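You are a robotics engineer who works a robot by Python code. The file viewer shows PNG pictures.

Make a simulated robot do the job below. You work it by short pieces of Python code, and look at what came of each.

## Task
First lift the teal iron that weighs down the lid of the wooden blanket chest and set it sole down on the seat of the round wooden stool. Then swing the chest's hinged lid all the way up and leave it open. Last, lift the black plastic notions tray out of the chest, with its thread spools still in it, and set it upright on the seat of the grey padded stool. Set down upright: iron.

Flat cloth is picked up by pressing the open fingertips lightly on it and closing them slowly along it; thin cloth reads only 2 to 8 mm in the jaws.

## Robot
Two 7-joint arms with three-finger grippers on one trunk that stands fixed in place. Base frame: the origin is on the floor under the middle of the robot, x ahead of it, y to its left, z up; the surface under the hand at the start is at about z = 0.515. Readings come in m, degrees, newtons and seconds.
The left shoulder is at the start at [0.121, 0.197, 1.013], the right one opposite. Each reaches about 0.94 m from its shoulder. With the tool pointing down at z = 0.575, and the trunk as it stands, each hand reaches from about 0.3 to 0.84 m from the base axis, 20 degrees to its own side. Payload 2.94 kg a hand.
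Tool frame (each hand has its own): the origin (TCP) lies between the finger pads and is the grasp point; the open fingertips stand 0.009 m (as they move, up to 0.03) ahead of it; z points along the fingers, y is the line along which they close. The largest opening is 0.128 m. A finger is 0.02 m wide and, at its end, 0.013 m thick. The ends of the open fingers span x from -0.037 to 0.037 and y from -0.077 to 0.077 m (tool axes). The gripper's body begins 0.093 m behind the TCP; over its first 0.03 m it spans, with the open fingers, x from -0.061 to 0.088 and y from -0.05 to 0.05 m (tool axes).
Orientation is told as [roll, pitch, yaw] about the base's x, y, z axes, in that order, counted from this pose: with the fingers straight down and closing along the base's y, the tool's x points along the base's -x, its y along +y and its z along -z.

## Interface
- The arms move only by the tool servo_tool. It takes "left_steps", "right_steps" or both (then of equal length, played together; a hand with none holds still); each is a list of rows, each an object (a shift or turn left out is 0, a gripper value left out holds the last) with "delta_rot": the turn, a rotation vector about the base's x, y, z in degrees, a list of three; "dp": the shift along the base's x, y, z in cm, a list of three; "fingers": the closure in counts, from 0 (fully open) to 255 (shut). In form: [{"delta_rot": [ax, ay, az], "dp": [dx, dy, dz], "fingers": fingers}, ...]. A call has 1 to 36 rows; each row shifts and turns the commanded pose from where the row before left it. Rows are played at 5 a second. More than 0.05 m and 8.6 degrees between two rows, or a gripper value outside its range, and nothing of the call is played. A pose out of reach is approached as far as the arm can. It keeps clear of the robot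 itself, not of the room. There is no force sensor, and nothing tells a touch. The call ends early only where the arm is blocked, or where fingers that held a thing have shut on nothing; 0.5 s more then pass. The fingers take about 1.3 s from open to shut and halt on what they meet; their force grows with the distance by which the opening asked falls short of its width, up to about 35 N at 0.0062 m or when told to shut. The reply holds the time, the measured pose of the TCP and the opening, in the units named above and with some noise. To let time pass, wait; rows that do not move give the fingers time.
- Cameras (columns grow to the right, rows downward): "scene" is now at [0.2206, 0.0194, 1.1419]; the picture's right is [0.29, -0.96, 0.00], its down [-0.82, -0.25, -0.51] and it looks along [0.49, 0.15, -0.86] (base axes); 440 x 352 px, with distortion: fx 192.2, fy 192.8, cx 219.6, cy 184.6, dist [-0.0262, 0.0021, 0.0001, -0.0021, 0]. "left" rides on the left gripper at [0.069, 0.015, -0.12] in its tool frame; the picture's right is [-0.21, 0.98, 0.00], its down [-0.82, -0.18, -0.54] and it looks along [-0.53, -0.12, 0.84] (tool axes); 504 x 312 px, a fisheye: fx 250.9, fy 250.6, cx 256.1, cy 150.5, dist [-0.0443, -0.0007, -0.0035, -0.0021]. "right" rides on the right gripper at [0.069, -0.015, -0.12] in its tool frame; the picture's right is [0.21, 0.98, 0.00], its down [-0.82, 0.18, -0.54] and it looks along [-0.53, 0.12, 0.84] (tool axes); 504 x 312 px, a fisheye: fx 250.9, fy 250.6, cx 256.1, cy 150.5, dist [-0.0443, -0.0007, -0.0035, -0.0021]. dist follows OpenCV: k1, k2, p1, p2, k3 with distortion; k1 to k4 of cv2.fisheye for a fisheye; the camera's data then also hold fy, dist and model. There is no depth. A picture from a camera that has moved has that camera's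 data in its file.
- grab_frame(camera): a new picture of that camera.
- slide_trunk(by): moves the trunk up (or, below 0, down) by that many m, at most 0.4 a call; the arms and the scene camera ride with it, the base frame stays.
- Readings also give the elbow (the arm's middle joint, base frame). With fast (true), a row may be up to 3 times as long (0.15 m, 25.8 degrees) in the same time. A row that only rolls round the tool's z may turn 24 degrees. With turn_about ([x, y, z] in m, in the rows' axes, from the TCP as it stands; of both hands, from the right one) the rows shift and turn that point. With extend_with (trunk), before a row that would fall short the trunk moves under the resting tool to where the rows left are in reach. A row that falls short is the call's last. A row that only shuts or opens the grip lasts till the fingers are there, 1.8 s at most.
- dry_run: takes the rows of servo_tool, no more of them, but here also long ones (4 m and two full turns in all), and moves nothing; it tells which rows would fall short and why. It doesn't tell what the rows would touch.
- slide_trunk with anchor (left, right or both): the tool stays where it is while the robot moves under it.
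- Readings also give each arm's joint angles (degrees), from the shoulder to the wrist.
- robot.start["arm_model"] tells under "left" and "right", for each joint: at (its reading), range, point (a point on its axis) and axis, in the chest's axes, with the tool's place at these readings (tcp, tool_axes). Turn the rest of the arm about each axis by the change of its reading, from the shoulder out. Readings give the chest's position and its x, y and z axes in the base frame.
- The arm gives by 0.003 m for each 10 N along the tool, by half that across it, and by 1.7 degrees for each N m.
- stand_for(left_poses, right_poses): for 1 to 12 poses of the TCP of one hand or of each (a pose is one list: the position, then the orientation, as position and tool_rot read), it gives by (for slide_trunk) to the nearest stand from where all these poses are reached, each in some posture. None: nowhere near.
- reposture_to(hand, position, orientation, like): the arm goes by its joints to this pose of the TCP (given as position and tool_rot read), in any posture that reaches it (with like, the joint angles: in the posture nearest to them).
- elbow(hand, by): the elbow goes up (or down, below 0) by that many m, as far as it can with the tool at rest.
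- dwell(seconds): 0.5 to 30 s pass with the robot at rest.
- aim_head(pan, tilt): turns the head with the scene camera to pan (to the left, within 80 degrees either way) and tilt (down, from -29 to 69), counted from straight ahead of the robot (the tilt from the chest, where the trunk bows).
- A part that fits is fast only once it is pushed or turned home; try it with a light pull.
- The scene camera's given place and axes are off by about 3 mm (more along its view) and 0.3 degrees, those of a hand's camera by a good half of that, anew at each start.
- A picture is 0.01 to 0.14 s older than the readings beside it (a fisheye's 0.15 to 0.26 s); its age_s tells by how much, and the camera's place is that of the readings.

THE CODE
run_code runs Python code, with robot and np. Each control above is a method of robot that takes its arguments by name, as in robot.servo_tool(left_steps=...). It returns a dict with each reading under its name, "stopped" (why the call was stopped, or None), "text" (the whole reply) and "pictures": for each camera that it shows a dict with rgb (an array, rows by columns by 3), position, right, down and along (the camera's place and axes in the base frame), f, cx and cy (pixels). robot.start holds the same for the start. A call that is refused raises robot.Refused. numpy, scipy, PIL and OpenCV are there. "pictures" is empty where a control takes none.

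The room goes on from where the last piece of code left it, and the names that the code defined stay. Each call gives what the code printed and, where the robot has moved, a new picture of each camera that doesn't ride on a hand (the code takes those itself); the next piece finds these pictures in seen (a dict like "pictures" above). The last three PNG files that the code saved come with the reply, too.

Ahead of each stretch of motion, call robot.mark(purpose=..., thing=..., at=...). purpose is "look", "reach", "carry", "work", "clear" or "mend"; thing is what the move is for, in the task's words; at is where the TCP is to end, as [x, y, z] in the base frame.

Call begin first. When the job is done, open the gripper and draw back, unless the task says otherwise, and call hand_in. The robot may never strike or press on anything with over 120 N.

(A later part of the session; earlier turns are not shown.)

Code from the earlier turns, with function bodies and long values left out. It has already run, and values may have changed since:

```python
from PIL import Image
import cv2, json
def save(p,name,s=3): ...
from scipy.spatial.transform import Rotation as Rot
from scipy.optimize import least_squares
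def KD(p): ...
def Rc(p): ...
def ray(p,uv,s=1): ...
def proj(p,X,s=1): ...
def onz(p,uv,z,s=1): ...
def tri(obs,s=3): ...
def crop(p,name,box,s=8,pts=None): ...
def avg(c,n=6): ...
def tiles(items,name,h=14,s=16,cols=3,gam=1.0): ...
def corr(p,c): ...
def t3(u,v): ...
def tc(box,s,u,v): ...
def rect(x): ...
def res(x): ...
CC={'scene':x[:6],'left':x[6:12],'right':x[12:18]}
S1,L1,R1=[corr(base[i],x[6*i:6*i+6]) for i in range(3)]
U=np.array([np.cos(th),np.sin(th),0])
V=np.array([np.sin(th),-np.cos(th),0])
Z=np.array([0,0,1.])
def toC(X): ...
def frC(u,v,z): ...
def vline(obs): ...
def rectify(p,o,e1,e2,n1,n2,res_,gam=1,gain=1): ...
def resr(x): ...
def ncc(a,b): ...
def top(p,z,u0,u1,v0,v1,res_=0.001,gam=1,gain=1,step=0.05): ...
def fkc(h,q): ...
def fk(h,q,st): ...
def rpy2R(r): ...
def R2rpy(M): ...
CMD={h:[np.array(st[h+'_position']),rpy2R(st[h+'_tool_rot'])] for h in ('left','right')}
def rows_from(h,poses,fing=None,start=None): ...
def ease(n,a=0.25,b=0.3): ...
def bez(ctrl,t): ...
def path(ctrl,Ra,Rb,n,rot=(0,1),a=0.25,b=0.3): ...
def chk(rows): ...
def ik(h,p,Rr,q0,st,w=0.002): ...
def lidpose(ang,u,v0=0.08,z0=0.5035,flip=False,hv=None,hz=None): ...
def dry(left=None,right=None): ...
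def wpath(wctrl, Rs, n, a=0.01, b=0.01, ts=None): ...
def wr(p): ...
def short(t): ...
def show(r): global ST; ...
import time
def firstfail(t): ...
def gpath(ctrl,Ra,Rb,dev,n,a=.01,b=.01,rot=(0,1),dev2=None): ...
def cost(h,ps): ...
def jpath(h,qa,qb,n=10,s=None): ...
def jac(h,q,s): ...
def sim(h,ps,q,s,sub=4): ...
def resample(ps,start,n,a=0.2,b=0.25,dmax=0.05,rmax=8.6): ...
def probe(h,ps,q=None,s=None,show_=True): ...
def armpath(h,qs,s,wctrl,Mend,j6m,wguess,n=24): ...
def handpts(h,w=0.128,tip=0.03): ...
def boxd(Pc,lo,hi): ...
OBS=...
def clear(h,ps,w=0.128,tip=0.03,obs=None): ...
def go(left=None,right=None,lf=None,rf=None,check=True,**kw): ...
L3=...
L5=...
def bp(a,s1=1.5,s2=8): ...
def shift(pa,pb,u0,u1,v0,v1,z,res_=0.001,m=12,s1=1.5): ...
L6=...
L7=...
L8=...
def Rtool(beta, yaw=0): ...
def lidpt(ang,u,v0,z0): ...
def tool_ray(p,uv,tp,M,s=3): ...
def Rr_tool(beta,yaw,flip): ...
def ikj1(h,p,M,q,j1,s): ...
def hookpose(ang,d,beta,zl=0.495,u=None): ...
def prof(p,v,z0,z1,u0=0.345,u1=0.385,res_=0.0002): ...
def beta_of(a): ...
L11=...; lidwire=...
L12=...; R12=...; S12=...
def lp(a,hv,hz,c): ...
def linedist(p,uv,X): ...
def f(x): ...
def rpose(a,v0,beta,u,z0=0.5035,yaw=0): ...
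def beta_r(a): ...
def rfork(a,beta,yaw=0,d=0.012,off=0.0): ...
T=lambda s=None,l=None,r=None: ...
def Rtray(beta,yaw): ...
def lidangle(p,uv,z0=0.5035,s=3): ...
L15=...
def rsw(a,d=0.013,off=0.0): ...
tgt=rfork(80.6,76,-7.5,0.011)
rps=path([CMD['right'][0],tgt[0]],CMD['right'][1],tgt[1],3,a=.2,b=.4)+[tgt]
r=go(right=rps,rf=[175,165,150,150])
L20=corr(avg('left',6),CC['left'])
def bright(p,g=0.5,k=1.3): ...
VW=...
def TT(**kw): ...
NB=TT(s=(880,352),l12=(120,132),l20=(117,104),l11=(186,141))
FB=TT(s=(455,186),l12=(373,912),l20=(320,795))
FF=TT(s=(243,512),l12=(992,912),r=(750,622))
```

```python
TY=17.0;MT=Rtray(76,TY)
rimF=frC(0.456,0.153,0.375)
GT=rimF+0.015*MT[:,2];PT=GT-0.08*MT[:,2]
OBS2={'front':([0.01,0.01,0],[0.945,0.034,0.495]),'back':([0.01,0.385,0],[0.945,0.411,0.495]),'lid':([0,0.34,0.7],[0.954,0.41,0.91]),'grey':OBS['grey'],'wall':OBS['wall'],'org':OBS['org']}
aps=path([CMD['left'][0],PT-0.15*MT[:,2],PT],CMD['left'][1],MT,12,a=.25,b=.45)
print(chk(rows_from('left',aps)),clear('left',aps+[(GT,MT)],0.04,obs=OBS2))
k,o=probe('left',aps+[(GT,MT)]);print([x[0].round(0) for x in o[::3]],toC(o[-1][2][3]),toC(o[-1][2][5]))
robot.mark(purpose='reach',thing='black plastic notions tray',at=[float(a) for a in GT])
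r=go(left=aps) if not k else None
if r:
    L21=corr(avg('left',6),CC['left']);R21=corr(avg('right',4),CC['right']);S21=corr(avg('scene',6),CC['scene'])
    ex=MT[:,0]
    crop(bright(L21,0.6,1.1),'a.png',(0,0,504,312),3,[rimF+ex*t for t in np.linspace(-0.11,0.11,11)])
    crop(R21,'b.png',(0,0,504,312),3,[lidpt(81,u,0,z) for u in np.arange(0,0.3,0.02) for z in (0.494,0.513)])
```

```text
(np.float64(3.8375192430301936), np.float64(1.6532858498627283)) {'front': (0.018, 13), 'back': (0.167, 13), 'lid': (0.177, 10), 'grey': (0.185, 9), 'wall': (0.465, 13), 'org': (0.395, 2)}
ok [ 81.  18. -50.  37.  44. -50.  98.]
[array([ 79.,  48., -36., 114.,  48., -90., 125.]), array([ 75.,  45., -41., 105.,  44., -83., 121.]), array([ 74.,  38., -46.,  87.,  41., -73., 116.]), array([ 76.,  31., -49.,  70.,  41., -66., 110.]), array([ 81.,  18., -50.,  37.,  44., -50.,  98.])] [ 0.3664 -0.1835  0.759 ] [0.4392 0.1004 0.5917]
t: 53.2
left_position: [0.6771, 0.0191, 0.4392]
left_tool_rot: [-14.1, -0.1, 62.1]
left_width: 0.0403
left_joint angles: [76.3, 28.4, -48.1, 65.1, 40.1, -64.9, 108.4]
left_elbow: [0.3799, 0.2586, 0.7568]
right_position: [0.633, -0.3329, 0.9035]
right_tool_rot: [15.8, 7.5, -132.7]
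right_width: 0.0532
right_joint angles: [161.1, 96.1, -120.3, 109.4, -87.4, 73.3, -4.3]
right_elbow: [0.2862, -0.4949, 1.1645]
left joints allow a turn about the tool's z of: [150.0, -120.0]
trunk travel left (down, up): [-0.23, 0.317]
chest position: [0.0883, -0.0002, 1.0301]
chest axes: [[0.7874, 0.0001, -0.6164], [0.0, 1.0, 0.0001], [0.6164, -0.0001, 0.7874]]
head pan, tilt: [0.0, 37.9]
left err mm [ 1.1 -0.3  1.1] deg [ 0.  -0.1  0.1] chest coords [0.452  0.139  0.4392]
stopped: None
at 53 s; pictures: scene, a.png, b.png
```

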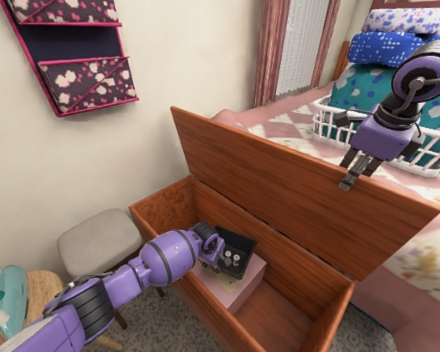

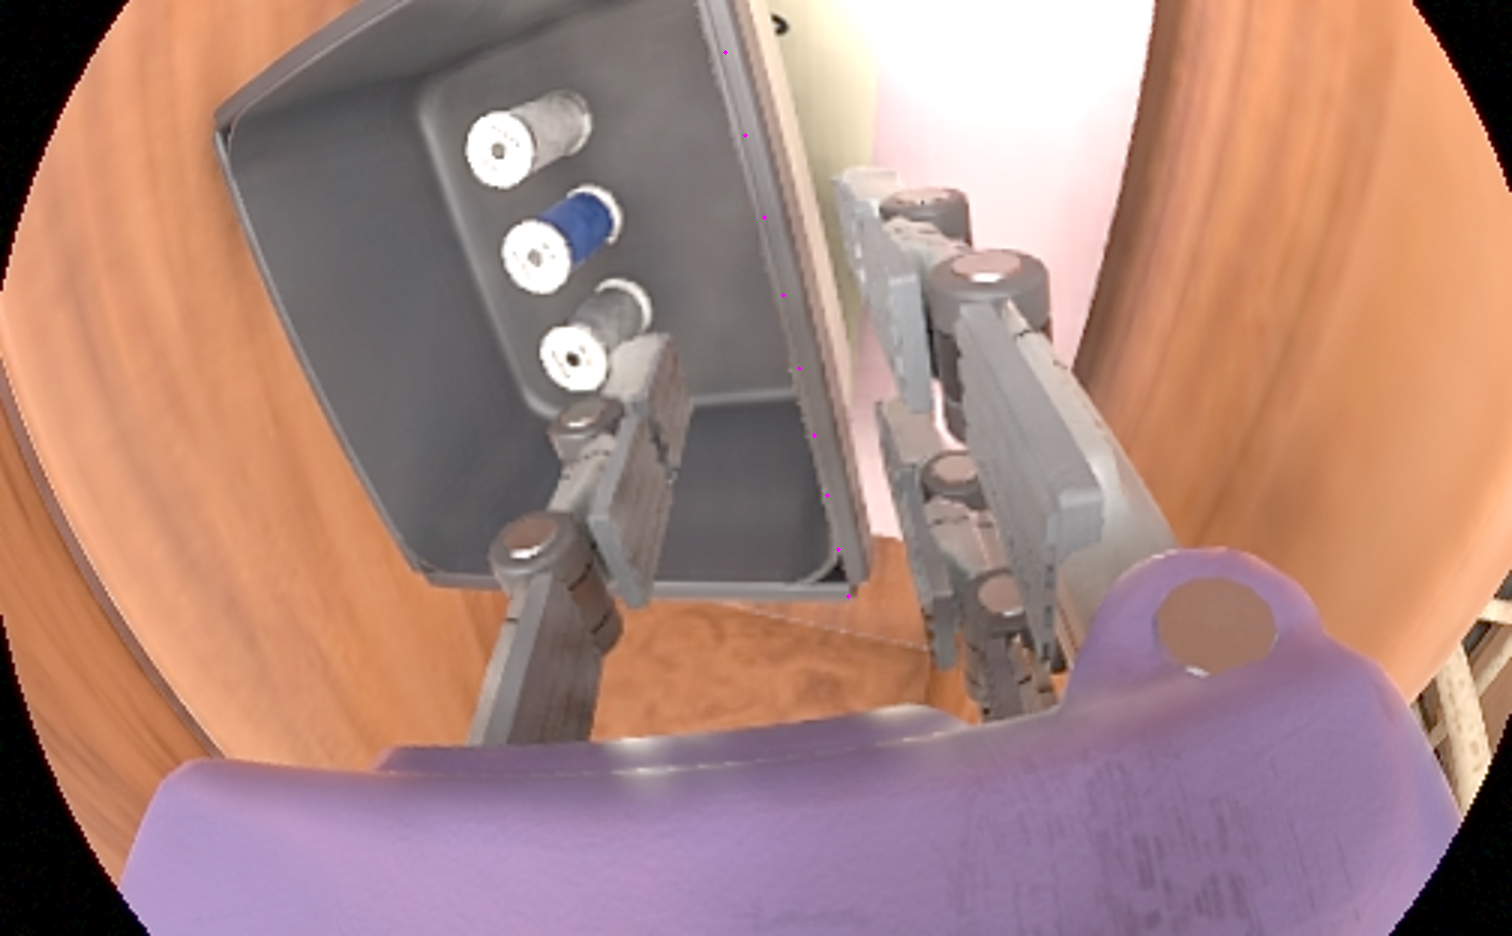

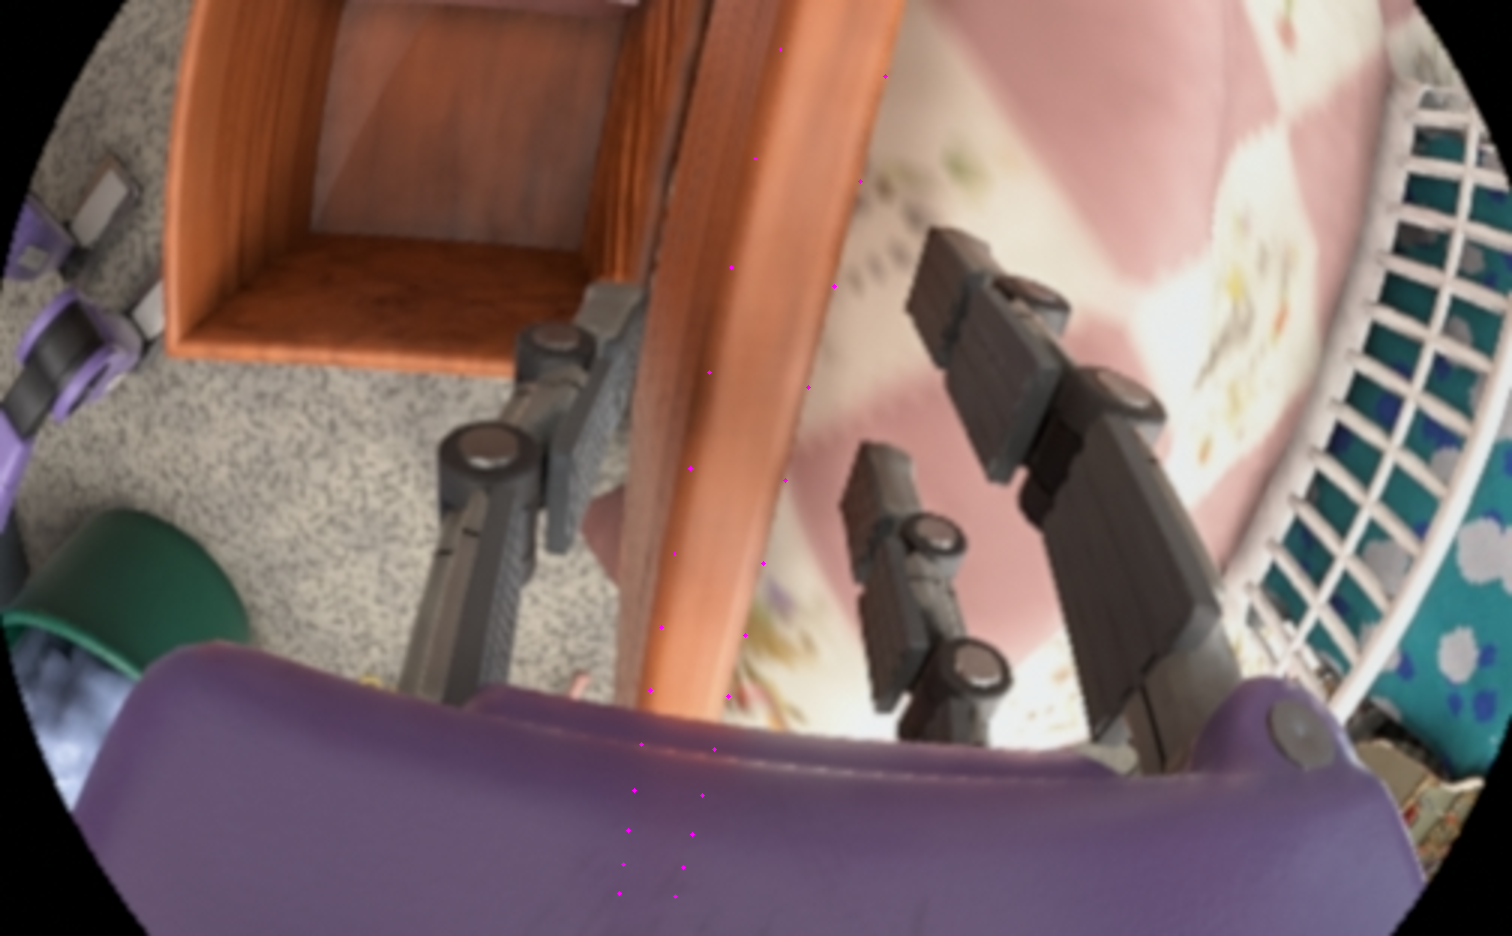

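```python
VW['l21']=(L21,(0,0),3)
print('near spool',TT(l12=(537,265),l20=(526,201),l11=(585,258),l21=(498,151)))
print('far spool',TT(l12=(636,604),l11=(676,630),l21=(573,359)))
NB=TT(l12=(120,132),l20=(117,104),l11=(186,141),l21=(225,132));FB=TT(l12=(373,912),l20=(320,795),l21=(424,576));FF=TT(l12=(992,912),l21=(839,574));
print('NB',NB,'\nFB',FB,'\nFF',FF)
print('dot',TT(l20=(906,75),l21=(780,25),s=(613,797)))
print('floor NB',TT(l12=(350,170),l20=(365,112),l21=(420,85)),'floor FB',TT(l12=(528,755),l20=(497,620),l21=(540,415)))
Image.fromarray(np.vstack([np.hstack([top(bright(p,0.6,1.1),z,0.33,0.65,0.09,0.41,0.0006,step=0.04) for p in (L12,L20,L21)]) for z in (0.272,0.378)])).save('a.png')
crop(bright(L21,0.7,1.2),'b.png',(215,0,315,210),6)
```

```text
near spool (array([0.4376, 0.2731, 0.3247]), array([0.9, 0.7, 0.9, 1.5]))
far spool (array([0.5228, 0.2462, 0.3244]), array([1. , 1.6, 2.5]))
NB (array([0.4098, 0.3716, 0.3771]), array([1. , 1.6, 1.5, 2.3])) 
FB (array([0.6086, 0.3036, 0.3814]), array([0.7, 1.4, 2. ])) 
FF (array([0.5579, 0.1271, 0.3688]), array([1.4, 1.4]))
dot (array([0.3924, 0.1842, 0.263 ]), array([1. , 0.8, 1.6]))
floor NB (array([0.4219, 0.3522, 0.2694]), array([1.8, 0.6, 2.4])) floor FB (array([0.5914, 0.2971, 0.272 ]), array([0.3, 2.3, 2. ]))
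at 53 s; pictures: a.png, b.png
```

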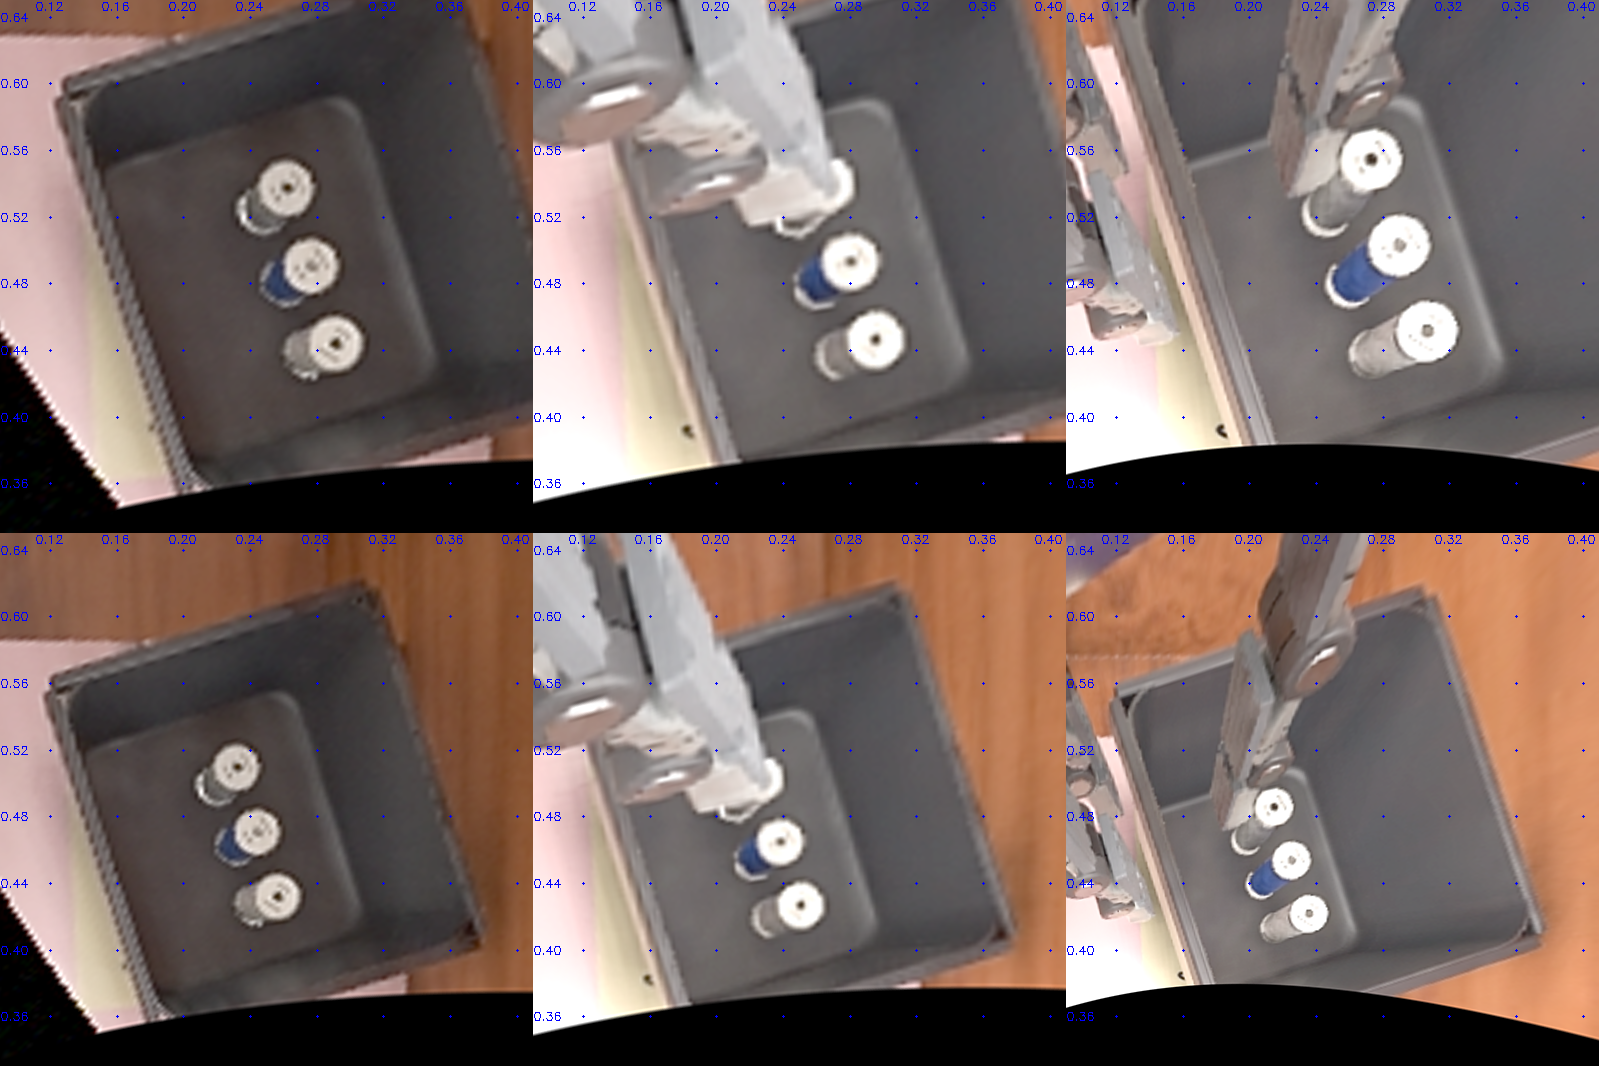

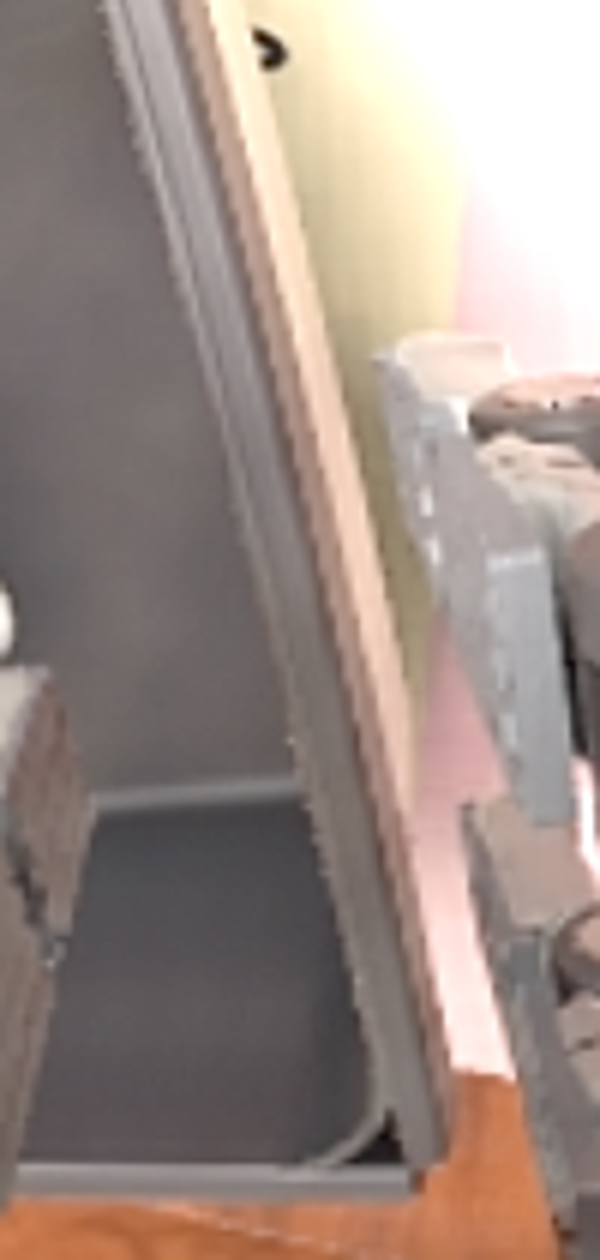

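```python
p0,M0=CMD['right'];upv=-M0[:,2]
PE=p0+0.13*upv-0.03*V-0.03*U
rps=path([p0,p0+0.08*upv,PE],M0,M0,7,a=.35,b=.35)
k,o=probe('right',rps);print([round(x[0][0],1) for x in o],[toC(p).round(3) for p,_ in rps])
robot.mark(purpose='clear',thing="chest's hinged lid",at=[float(a) for a in PE])
r=go(right=rps,rf=[120,90,60,30,0,0,0])
if r:
    R22=corr(avg('right',4),CC['right']);S22=corr(avg('scene',6),CC['scene'])
    crop(R22,'a.png',(0,0,504,312),3,[lidpt(81,u,0,z) for u in np.arange(0,0.3,0.02) for z in (0.494,0.513)])
```

```text
ok [ 170.  103. -105.  116.  -80.   96.   -2.]
[np.float64(161.9), np.float64(163.9), np.float64(167.2), np.float64(167.2), np.float64(167.2), np.float64(169.0), np.float64(169.6)] [array([0.171, 0.354, 0.91 ]), array([0.167, 0.348, 0.929]), array([0.16 , 0.337, 0.958]), array([0.149, 0.323, 0.985]), array([0.136, 0.306, 1.01 ]), array([0.127, 0.295, 1.024]), array([0.124, 0.291, 1.028])]
t: 55.1
left_position: [0.6772, 0.0204, 0.4401]
left_tool_rot: [-14.1, -0.2, 62.1]
left_width: 0.0403
left_joint angles: [76.2, 28.6, -48.0, 65.5, 40.1, -65.0, 108.4]
left_elbow: [0.3811, 0.2617, 0.7567]
right_position: [0.5541, -0.3188, 1.0281]
right_tool_rot: [15.8, 7.6, -133.1]
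right_width: 0.1281
right_joint angles: [162.1, 103.1, -96.3, 116.0, -79.8, 97.1, -1.5]
right_elbow: [0.249, -0.5165, 1.1549]
right joints allow a turn about the tool's z of: [170.0, 0.0]
trunk travel left (down, up): [-0.23, 0.317]
chest position: [0.0882, 0.0004, 1.03]
chest axes: [[0.7872, 0.0, -0.6167], [0.0, 1.0, 0.0], [0.6167, 0.0, 0.7872]]
head pan, tilt: [0.0, 37.9]
right err mm [0.8 1.9 0.3] deg [ 0.1 -0.1 -0.4] chest coords [0.126  0.2906 1.0281]
stopped: None
at 55 s; pictures: scene, a.png
```

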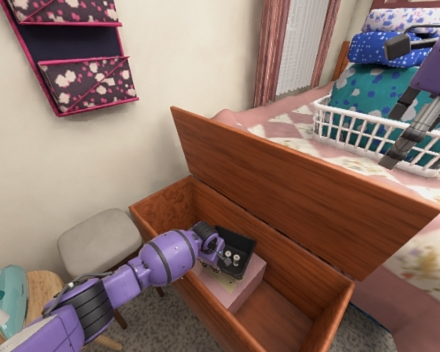

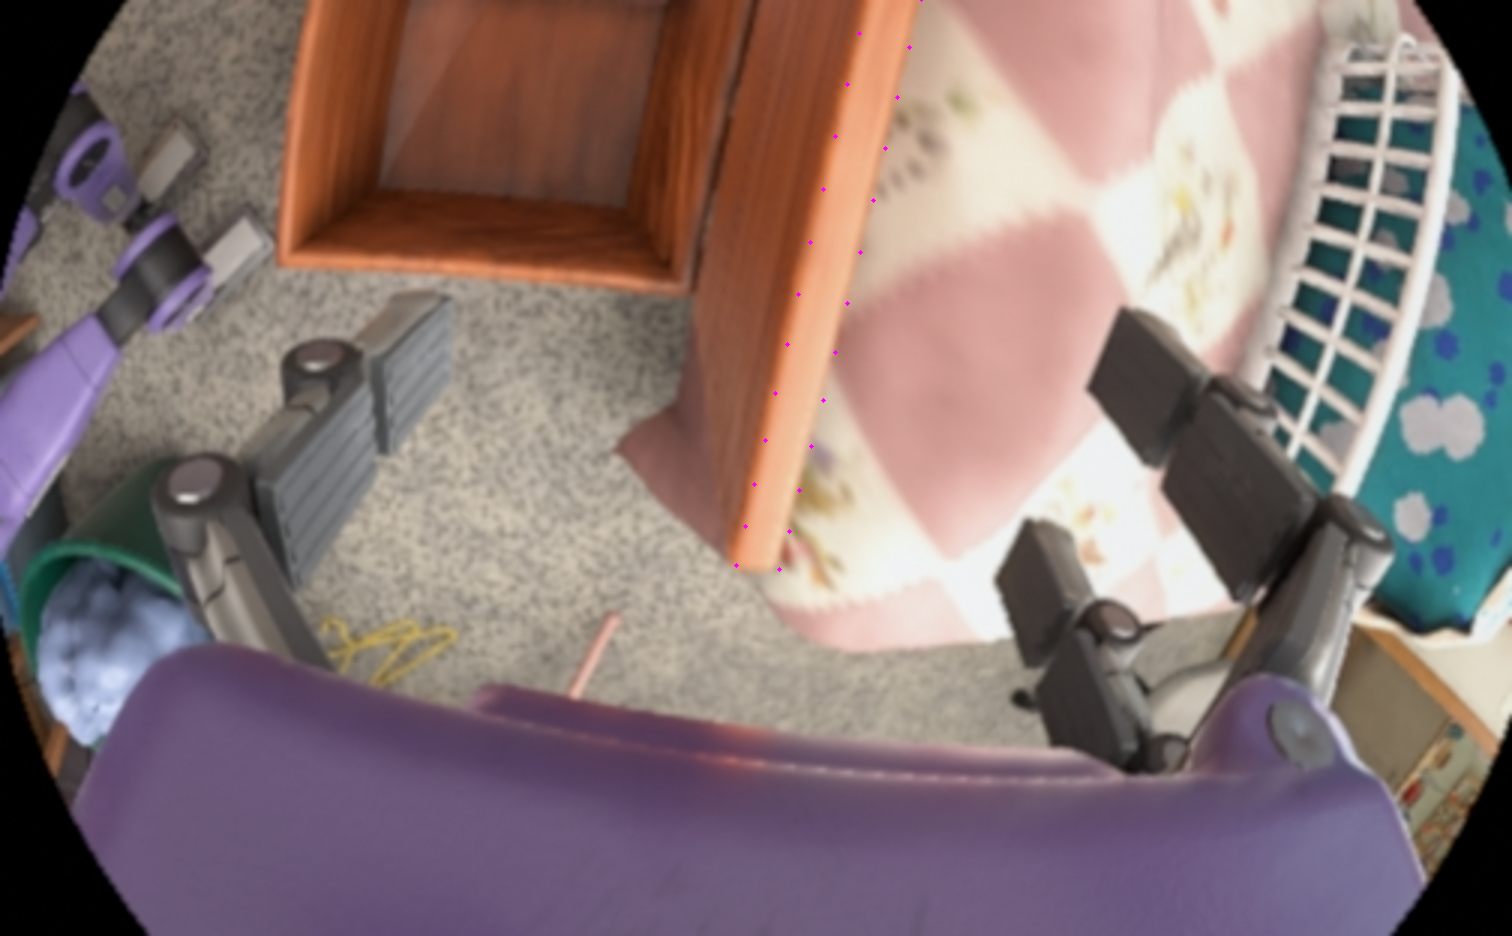

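```python
TY=17.5;MT2=Rtray(78.5,TY)
rimF=frC(0.4535,0.1548,0.375)
GT=rimF+0.013*MT2[:,2]
robot.mark(purpose='reach',thing='black plastic notions tray',at=[float(a) for a in GT])
ins=path([CMD['left'][0],GT-0.04*MT2[:,2],GT],CMD['left'][1],MT2,7,rot=(0,0.6),a=.3,b=.5)
r=go(left=ins+[(GT,MT2)]*2,lf=[175,175,175,175,185,195,205,225,255])
if r:
    STt=r;L22=corr(avg('left',6),CC['left']);crop(bright(L22,0.6,1.1),'a.png',(0,0,504,312),3,[frC(0.4376,0.2731,0.3247),frC(0.5228,0.2462,0.3244),frC(*NB[0]),frC(*FB[0]),frC(*FF[0])])
```

```text
t: 58.4
left_position: [0.6925, 0.0065, 0.3631]
left_tool_rot: [-10.6, -0.3, 62.3]
left_width: 0.0029
left_joint angles: [83.2, 14.6, -48.5, 30.9, 44.6, -52.2, 95.1]
left_elbow: [0.3995, 0.1621, 0.7691]
right_position: [0.5542, -0.3202, 1.0273]
right_tool_rot: [15.7, 7.5, -133.1]
right_width: 0.1281
right_joint angles: [162.0, 103.0, -96.5, 116.0, -79.9, 96.9, -1.5]
right_elbow: [0.2462, -0.5135, 1.1567]
left joints allow a turn about the tool's z of: [270.0, -80.0]
trunk travel left (down, up): [-0.23, 0.317]
chest position: [0.089, -0.0004, 1.0309]
chest axes: [[0.7875, 0.0, -0.6163], [0.0, 1.0, 0.0], [0.6163, 0.0, 0.7875]]
head pan, tilt: [0.0, 37.9]
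left err mm [ 0.8 -1.3  0.8] deg [ 0.7  0.7 -0.2] chest coords [0.454  0.1588 0.3631]
stopped: None
at 58 s; pictures: scene, a.png
```

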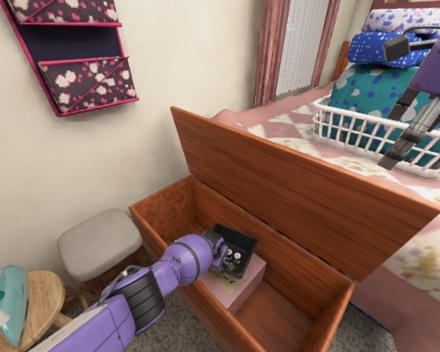

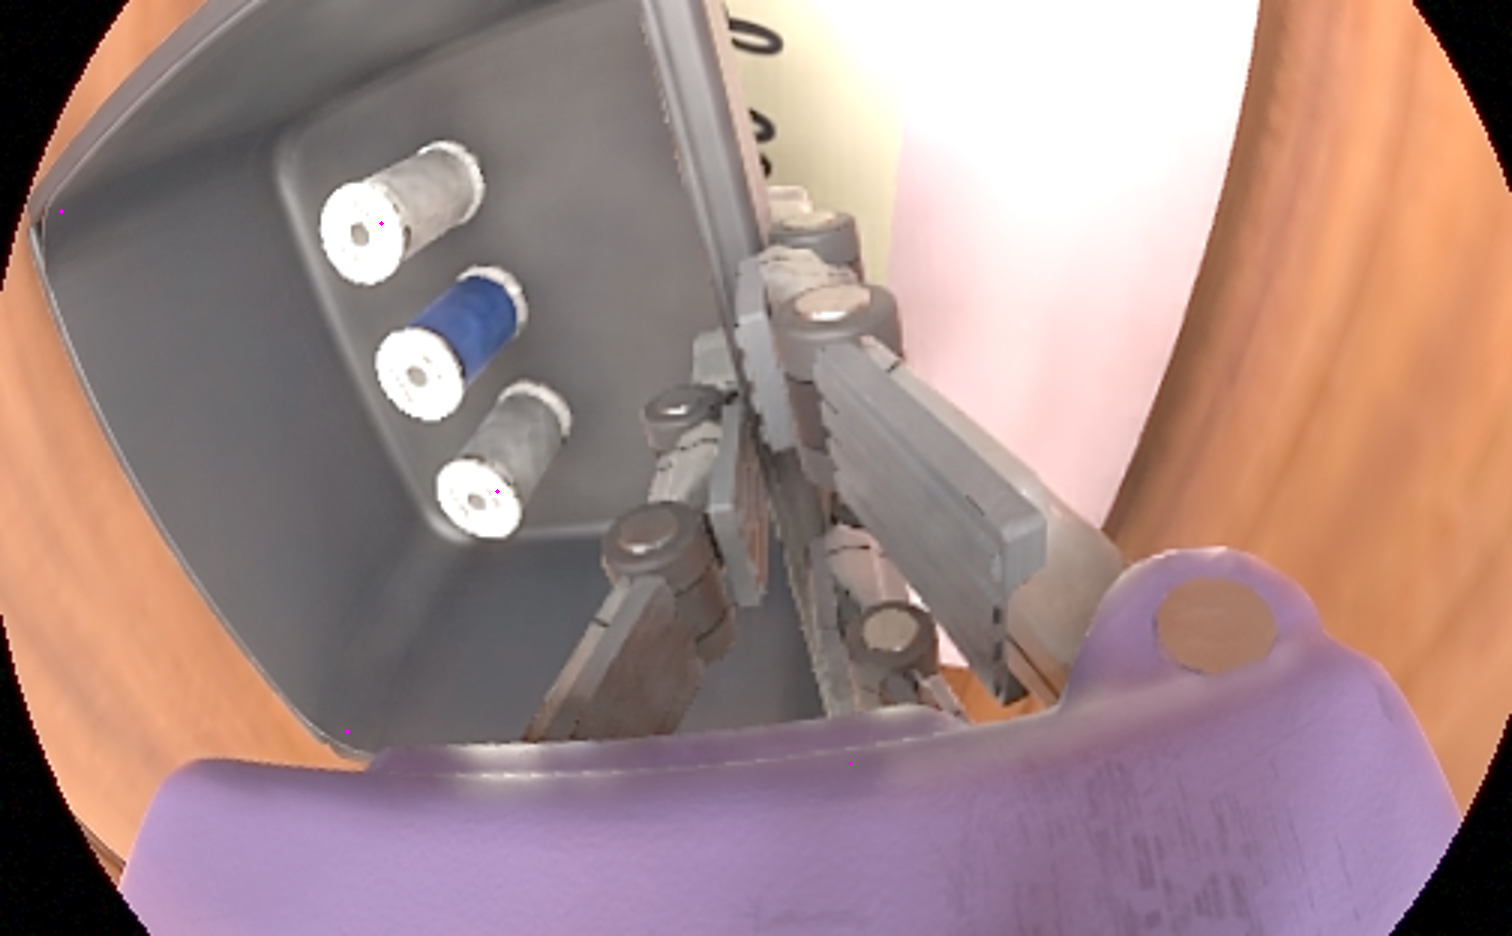

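```python
# tray model from the close picture before the grasp
mod={'s1':onz(L21,(498,151),0.3247,3),'s2':onz(L21,(536,258),0.3247,3),'s3':onz(L21,(573,359),0.3247,3),'NB':onz(L21,(225,132),0.377,3),'FB':onz(L21,(424,576),0.377,3),'fNB':onz(L21,(424,85),0.271,3),'fFB':onz(L21,(540,413),0.271,3)}
front=[onz(L21,q,0.377,3) for q in [(697,5),(812,470)]]
def traypose(p,obs,line):
    def f(x):
        Rr=Rot.from_rotvec(np.radians(x[:3]));T_=lambda X:rimF+Rr.apply(X-rimF)+x[3:]/1000
        r=[proj(p,T_(mod[k]),3)[0]-uv for k,uv in obs.items()]
        a,b=T_(front[0]),T_(front[1]);n=np.cross(a-p['position'],b-p['position']);n/=np.linalg.norm(n)
        r.append(np.array([750*n@ray(p,uv,3)[1] for uv in line]))
        return np.concatenate(r)
    so=least_squares(f,np.zeros(6));x=so.x
    t_=-MT2[:,0];n_=np.cross(t_,Z)
    print('rot about long axis, short axis, z',np.round([x[:3]@t_,x[:3]@n_,x[2]],2),'shift uvz',np.round([x[3:]@U,x[3:]@V,x[5]],1),'res',so.fun.round(0));return x
x22=traypose(L22,{'s1':(360,234),'s2':(418,376),'s3':(478,500),'NB':(42,226),'fNB':(284,138),'fFB':(445,535)},[(641,5),(722,310),(825,715)])
```

```text
rot about long axis, short axis, z [-3.76  0.52 -0.69] shift uvz [ 1.5  2.3 -1.2] res [ 1. -1.  2. -1. -0.  0. -2. -1. -1.  2.  1.  0.  1. -2. -0.]
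at 58 s; pictures: none, as the robot has not moved
```

```python
MT3=Rtray(81.8,TY+0.5)
STc=frC(0.803,-0.157,0.56)
robot.mark(purpose='carry',thing='black plastic notions tray',at=[float(a) for a in frC(0.775,-0.25,0.655)])
T1=GT+0.07*Z-0.012*V
r=go(left=path([GT,GT+0.04*Z,T1],MT2,MT3,7,rot=(0.05,0.8),a=.5,b=.4))
if r:
    L23=corr(avg('left',6),CC['left']);crop(bright(L23,0.6,1.1),'a.png',(0,0,504,312),3)
    S23=corr(avg('scene',6),CC['scene']);crop(bright(S23,0.7,1.1),'b.png',(165,190,305,330),8)
```

```text
t: 60.9
left_position: [0.6844, 0.0144, 0.4324]
left_tool_rot: [-8.0, 0.1, 62.8]
left_width: 0.0029
left_joint angles: [81.2, 24.5, -49.1, 54.9, 44.4, -67.8, 105.0]
left_elbow: [0.4, 0.2239, 0.7731]
right_position: [0.5543, -0.3202, 1.0272]
right_tool_rot: [15.7, 7.5, -133.1]
right_width: 0.1281
right_joint angles: [162.0, 103.0, -96.4, 116.0, -79.9, 97.0, -1.5]
right_elbow: [0.2462, -0.5135, 1.1567]
left joints allow a turn about the tool's z of: [160.0, -110.0]
trunk travel left (down, up): [-0.23, 0.317]
chest position: [0.0891, -0.0004, 1.0305]
chest axes: [[0.7873, 0.0, -0.6165], [0.0, 1.0, 0.0], [0.6165, 0.0, 0.7873]]
head pan, tilt: [0.0, 37.9]
left err mm [ 1.2 -1.9  0.1] deg [ 0.   0.2 -0.2] chest coords [0.4538 0.1474 0.4324]
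stopped: None
at 61 s; pictures: scene, a.png, b.png
```

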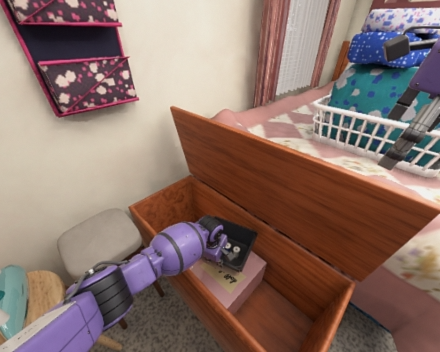

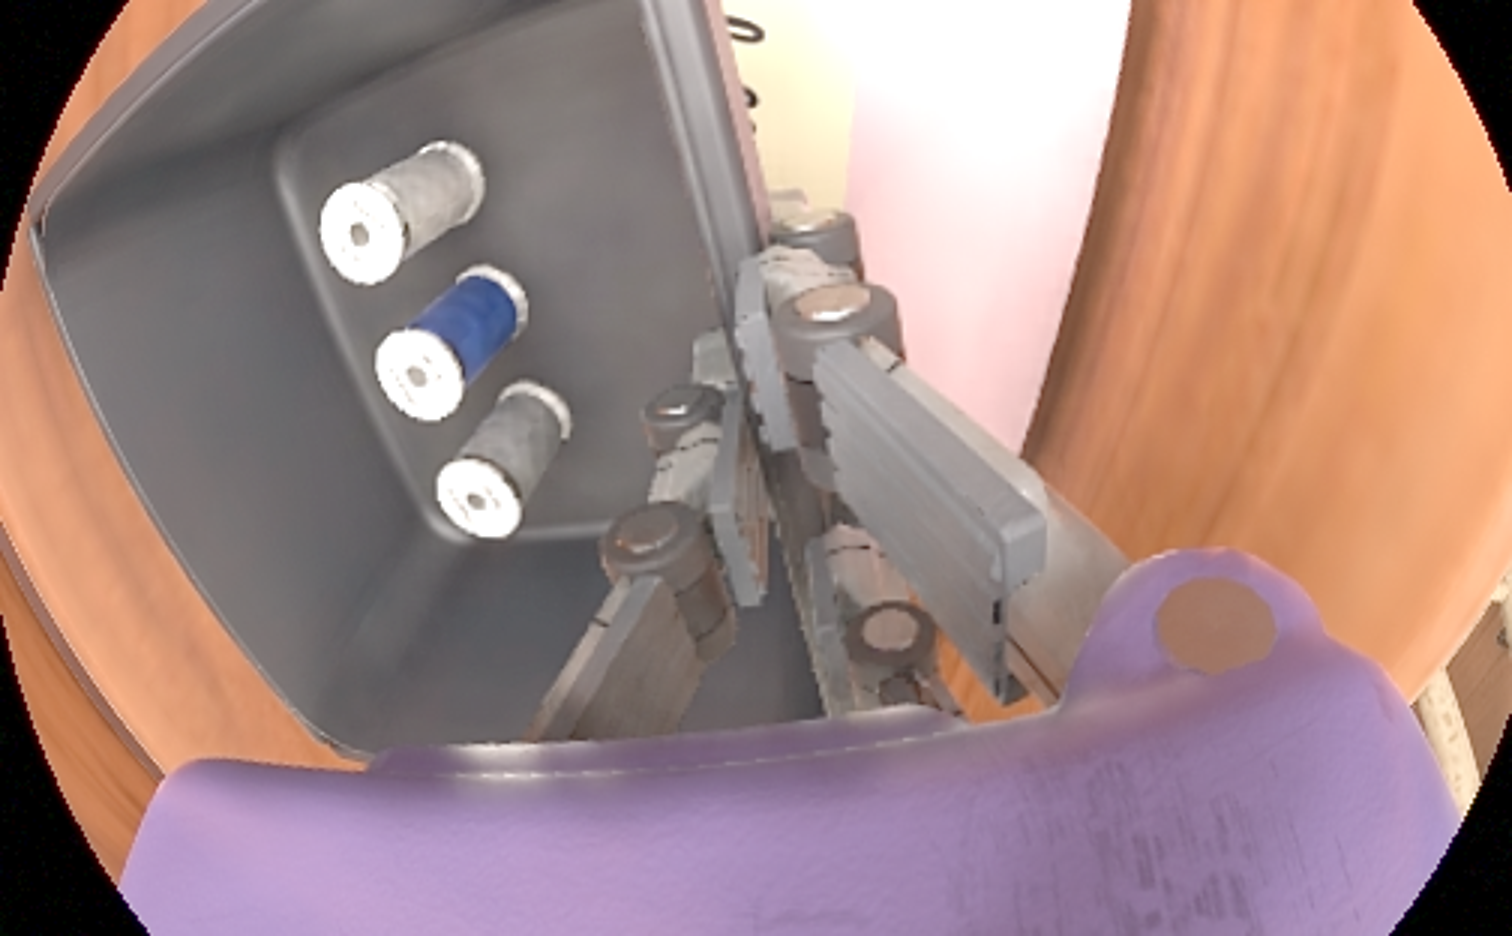

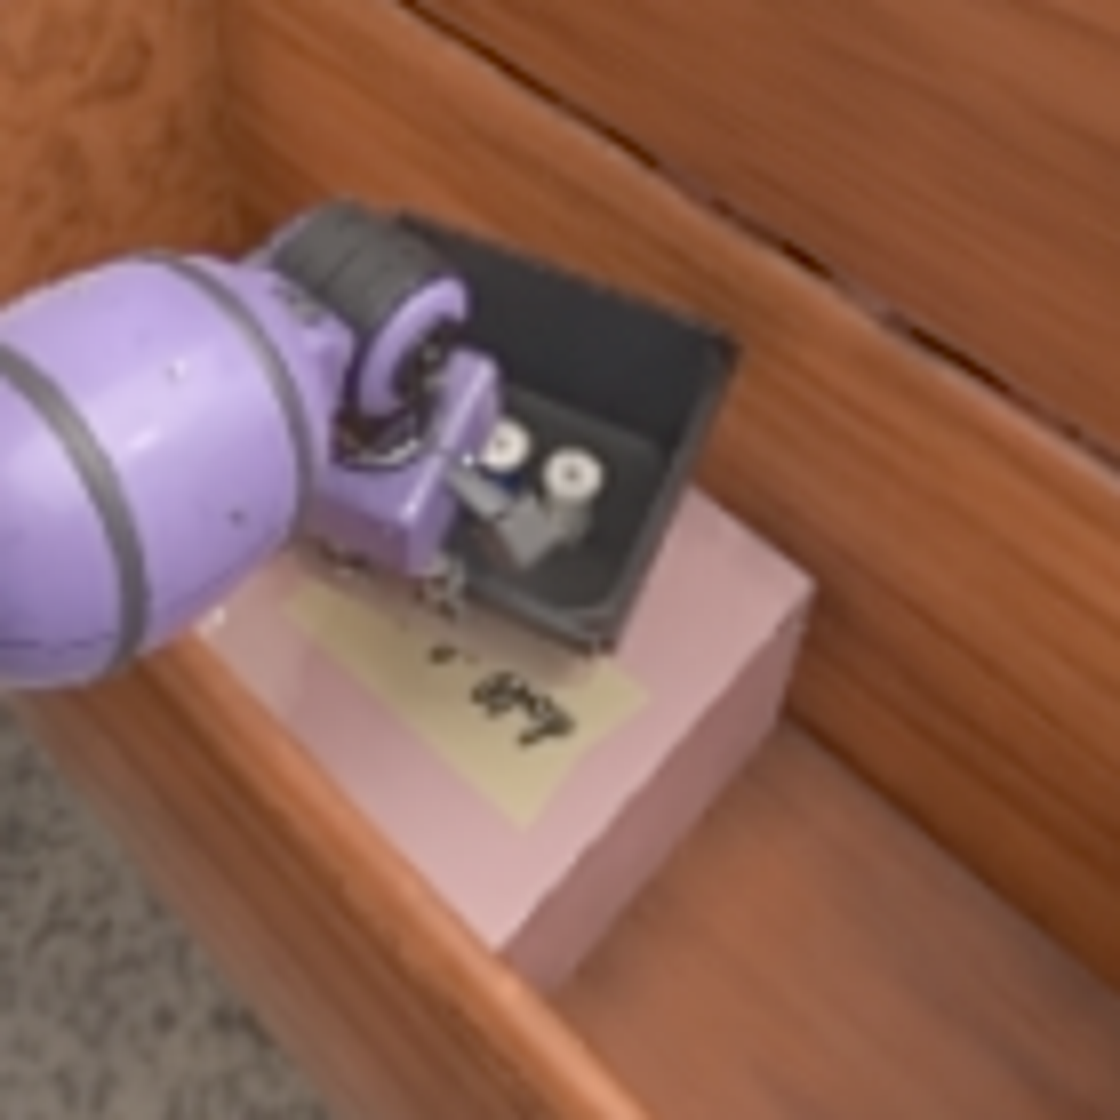

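```python
X,e=tri([(L7,(160,410)),(L8,(324,507)),(L5,(65,425)),(L6,(33,480))]);print(toC(X),e)
def enh(a):
    g=a.astype(np.float32).mean(2);g=cv2.GaussianBlur(g,(0,0),1.0)-cv2.GaussianBlur(g,(0,0),12);return np.repeat(np.clip(128+g*25,0,255).astype(np.uint8)[...,None],3,2)
Image.fromarray(np.vstack([np.hstack([top(p,z,0.63,0.98,-0.33,0.02,0.001) for p in (L1,L8,L7,S1)]) for z in (0.535,0.555)]+[np.hstack([enh(top(p,0.555,0.63,0.98,-0.33,0.02,0.001)) for p in (L1,L8,L7,L5)])])).save('a.png')
for p,qs in ((L6,[(2,565),(40,630),(80,680)]),(L3,[(1340,495),(1250,530)])):
    for q in qs:
        o,d=ray(p,q,3);print([toC(o+d*((frC(0,v,0)-o)@V)/(d@V)).round(3) for v in (-0.15,-0.08,-0.05,-0.03)])
```

```text
[ 0.7805 -0.1892  0.5595] [0.0063 0.008  0.0115 0.0043]
[array([ 0.8  , -0.15 ,  0.579]), array([ 0.812, -0.08 ,  0.556]), array([ 0.817, -0.05 ,  0.546]), array([ 0.82 , -0.03 ,  0.539])]
[array([ 0.835, -0.15 ,  0.58 ]), array([ 0.854, -0.08 ,  0.557]), array([ 0.862, -0.05 ,  0.547]), array([ 0.867, -0.03 ,  0.541])]
[array([ 0.866, -0.15 ,  0.578]), array([ 0.892, -0.08 ,  0.555]), array([ 0.903, -0.05 ,  0.545]), array([ 0.91 , -0.03 ,  0.538])]
[array([ 0.691, -0.15 ,  0.482]), array([ 0.624, -0.08 ,  0.548]), array([ 0.596, -0.05 ,  0.577]), array([ 0.577, -0.03 ,  0.596])]
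[array([ 0.792, -0.15 ,  0.39 ]), array([ 0.701, -0.08 ,  0.479]), array([ 0.662, -0.05 ,  0.517]), array([ 0.636, -0.03 ,  0.542])]
at 61 s; pictures: a.png
```

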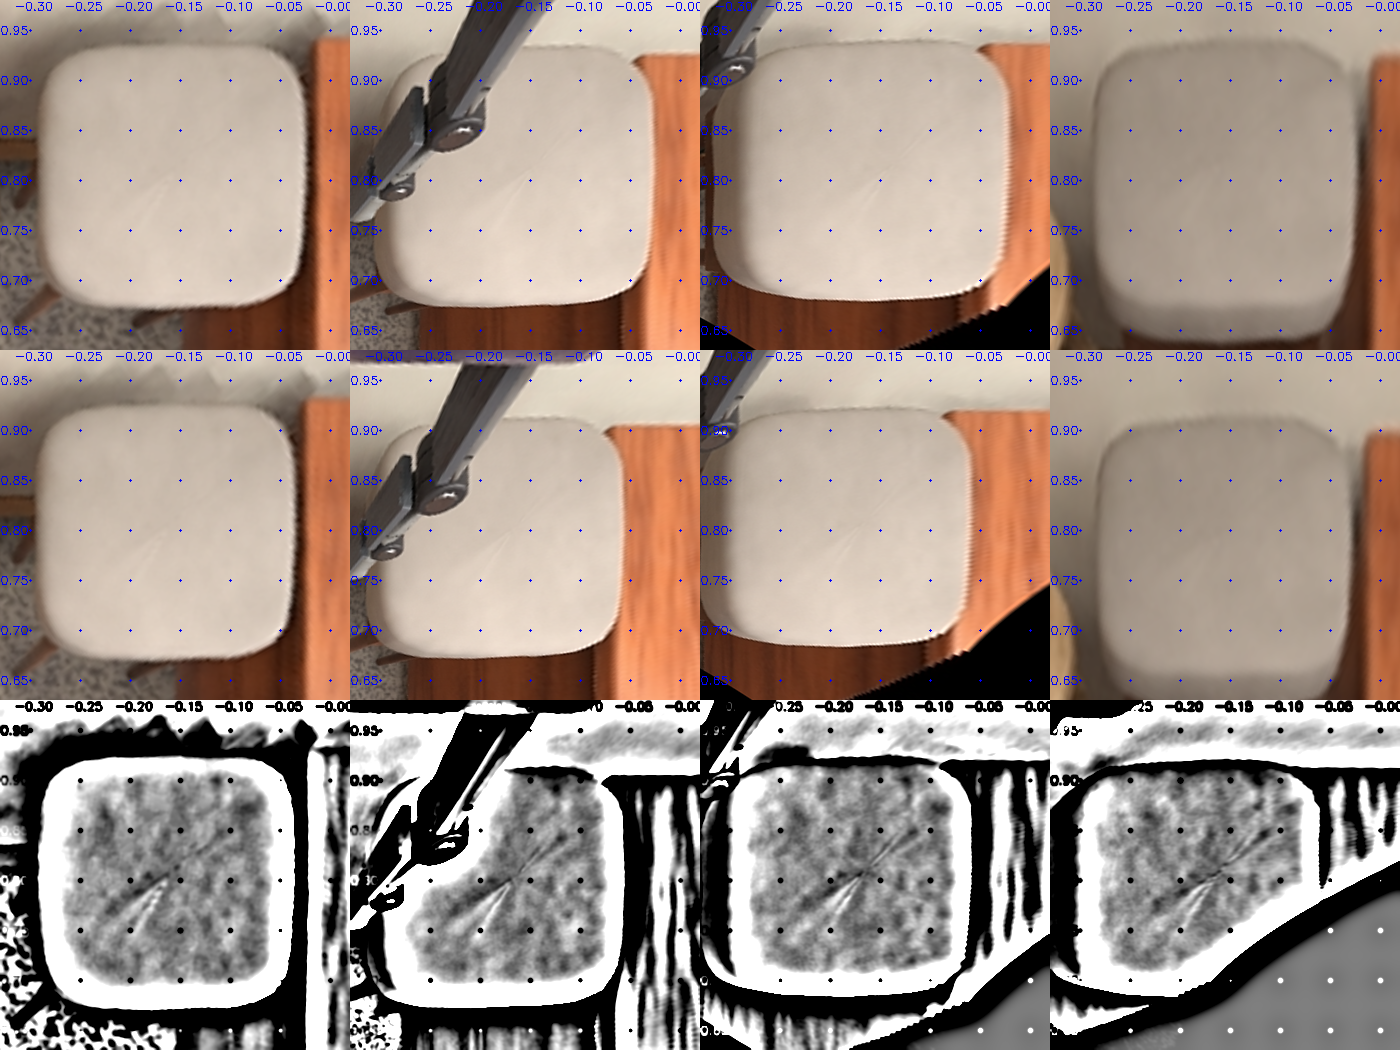

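```python
def nccz(pa,pb,u,v,h=0.028):
    best=[]
    for z in np.arange(0.535,0.566,0.001):
        a,b=[bp(rectify(p,frC(u-h-0.015,v-h-0.015,z),V,U,int(2000*h)+30,int(2000*h)+30,0.001),1.5,7) for p in (pa,pb)]
        best.append((cv2.matchTemplate(b[11:-11,15:-15],a[15:-15,15:-15],cv2.TM_CCOEFF_NORMED).max(),z))
    c,z=max(best);return round(float(z),3),round(float(c),2)
for u,v in [(0.807,-0.16),(0.807,-0.22),(0.807,-0.115),(0.745,-0.16),(0.865,-0.16),(0.75,-0.215)]:
    print(u,v,nccz(L7,L1,u,v),nccz(L8,L1,u,v),nccz(L5,L1,u,v))
MT4=Rtray(83,TY+0.5)
nT=np.array([0.309,0.951]);tT=np.array([0.951,-0.309])
def traypts(p):
    c=toC(p);return np.array([np.r_[c[:2]+nT*(0.0975+b*k)+tT*a*k,c[2]+dz] for k,dz in((1,0.012),(0.86,-0.099)) for a in np.linspace(-0.112,0.112,7) for b in np.linspace(-0.103,0.103,7)])
PF=frC(0.807-0.0975*nT[0],-0.160-0.0975*nT[1],0.553+0.098);PA=PF+0.03*Z;print(toC(PF))
c0=toC(CMD['left'][0])
ctrl=[CMD['left'][0],frC(0.452,0.14,0.66),frC(0.45,0.13,0.725),frC(0.50,-0.02,0.725),frC(0.68,-0.23,0.715),PF+0.075*Z,PA]
carry=path(ctrl,MT3,MT4,32,rot=(0,0.2),a=.2,b=.3)
print(chk(rows_from('left',carry)),clear('left',carry,0.01,obs=OBS2))
for k,(lo,hi) in OBS2.items(): print(k,np.round([boxd(traypts(p),lo,hi) for p,_ in carry][::2],3))
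print('lid plane',np.round([min(0.41-(traypts(p)[:,2]-0.495).clip(0)*0.158-traypts(p)[:,1]) for p,_ in carry][::2],3))
k,o=probe('left',carry+[(PF,MT4)]);print([x[0].round(0) for x in o[::3]]);print(max(x[0][0] for x in o))
print(np.array([toC(p) for p,_ in carry])[::2].round(3))
```

```text
0.807 -0.16 (0.548, 0.82) (0.544, 0.88) (0.552, 0.79)
0.807 -0.22 (0.548, 0.85) (0.549, 0.18) (0.552, 0.77)
0.807 -0.115 (0.549, 0.83) (0.546, 0.85) (0.552, 0.85)
0.745 -0.16 (0.548, 0.82) (0.545, 0.83) (0.535, 0.27)
0.865 -0.16 (0.548, 0.82) (0.546, 0.4) (0.551, 0.82)
0.75 -0.215 (0.548, 0.77) (0.544, 0.84) (0.551, 0.79)
[ 0.7769 -0.2527  0.651 ]
(np.float64(3.036410077388618), np.float64(0.24864668859592245)) {'front': (0.033, 1), 'back': (0.172, 1), 'lid': (0.132, 7), 'grey': (0.094, 32), 'wall': (0.141, 32), 'org': (0.037, 31)}
front [0.071 0.071 0.07  0.083 0.072 0.076 0.095 0.111 0.118 0.122 0.123 0.121 0.12  0.12  0.115 0.106]
back [0.015 0.015 0.019 0.04  0.055 0.105 0.16  0.21  0.257 0.301 0.344 0.383 0.413 0.433 0.441 0.44 ]
lid [0.252 0.233 0.195 0.139 0.08  0.036 0.066 0.115 0.164 0.212 0.257 0.3   0.333 0.354 0.365 0.367]
grey [0.164 0.164 0.163 0.159 0.161 0.137 0.096 0.067 0.058 0.062 0.063 0.061 0.058 0.052 0.041 0.031]
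wall [0.372 0.372 0.373 0.372 0.369 0.356 0.331 0.3   0.265 0.228 0.187 0.145 0.106 0.076 0.056 0.05 ]
org [0.572 0.556 0.524 0.479 0.43  0.379 0.33  0.288 0.255 0.231 0.214 0.205 0.206 0.212 0.223 0.233]
lid plane [0.04  0.04  0.04  0.036 0.039 0.062 0.103 0.15  0.198 0.245 0.29  0.333 0.367 0.389 0.402 0.406]
ok [ 55.  77. -14.  72.  78. -80.  64.]
[array([ 81.,  25., -49.,  57.,  44., -68., 106.]), array([ 81.,  28., -48.,  64.,  45., -74., 108.]), array([ 83.,  33., -46.,  76.,  48., -84., 113.]), array([ 84.,  40., -42.,  89.,  53., -94., 116.]), array([ 81.,  50., -35., 100.,  59., -99., 116.]), array([ 74.,  61., -28., 105.,  66., -98., 111.]), array([ 66.,  71., -21., 105.,  72., -94., 102.]), array([ 57.,  79., -14.,  99.,  77., -88.,  90.]), array([ 53.,  82., -11.,  88.,  80., -85.,  78.]), array([ 54.,  81., -12.,  79.,  80., -84.,  69.]), array([ 56.,  79., -13.,  74.,  79., -83.,  65.])]
84.39414099475154
[[ 0.454  0.145  0.436]
 [ 0.454  0.145  0.455]
 [ 0.454  0.143  0.493]
 [ 0.454  0.139  0.549]
 [ 0.458  0.125  0.608]
 [ 0.471  0.095  0.658]
 [ 0.495  0.049  0.689]
 [ 0.526 -0.     0.705]
 [ 0.561 -0.05   0.712]
 [ 0.599 -0.097  0.716]
 [ 0.639 -0.143  0.717]
 [ 0.682 -0.185  0.715]
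 [ 0.72  -0.218  0.712]
 [ 0.751 -0.24   0.706]
 [ 0.771 -0.25   0.695]
 [ 0.777 -0.253  0.685]]
at 61 s; pictures: scene
```

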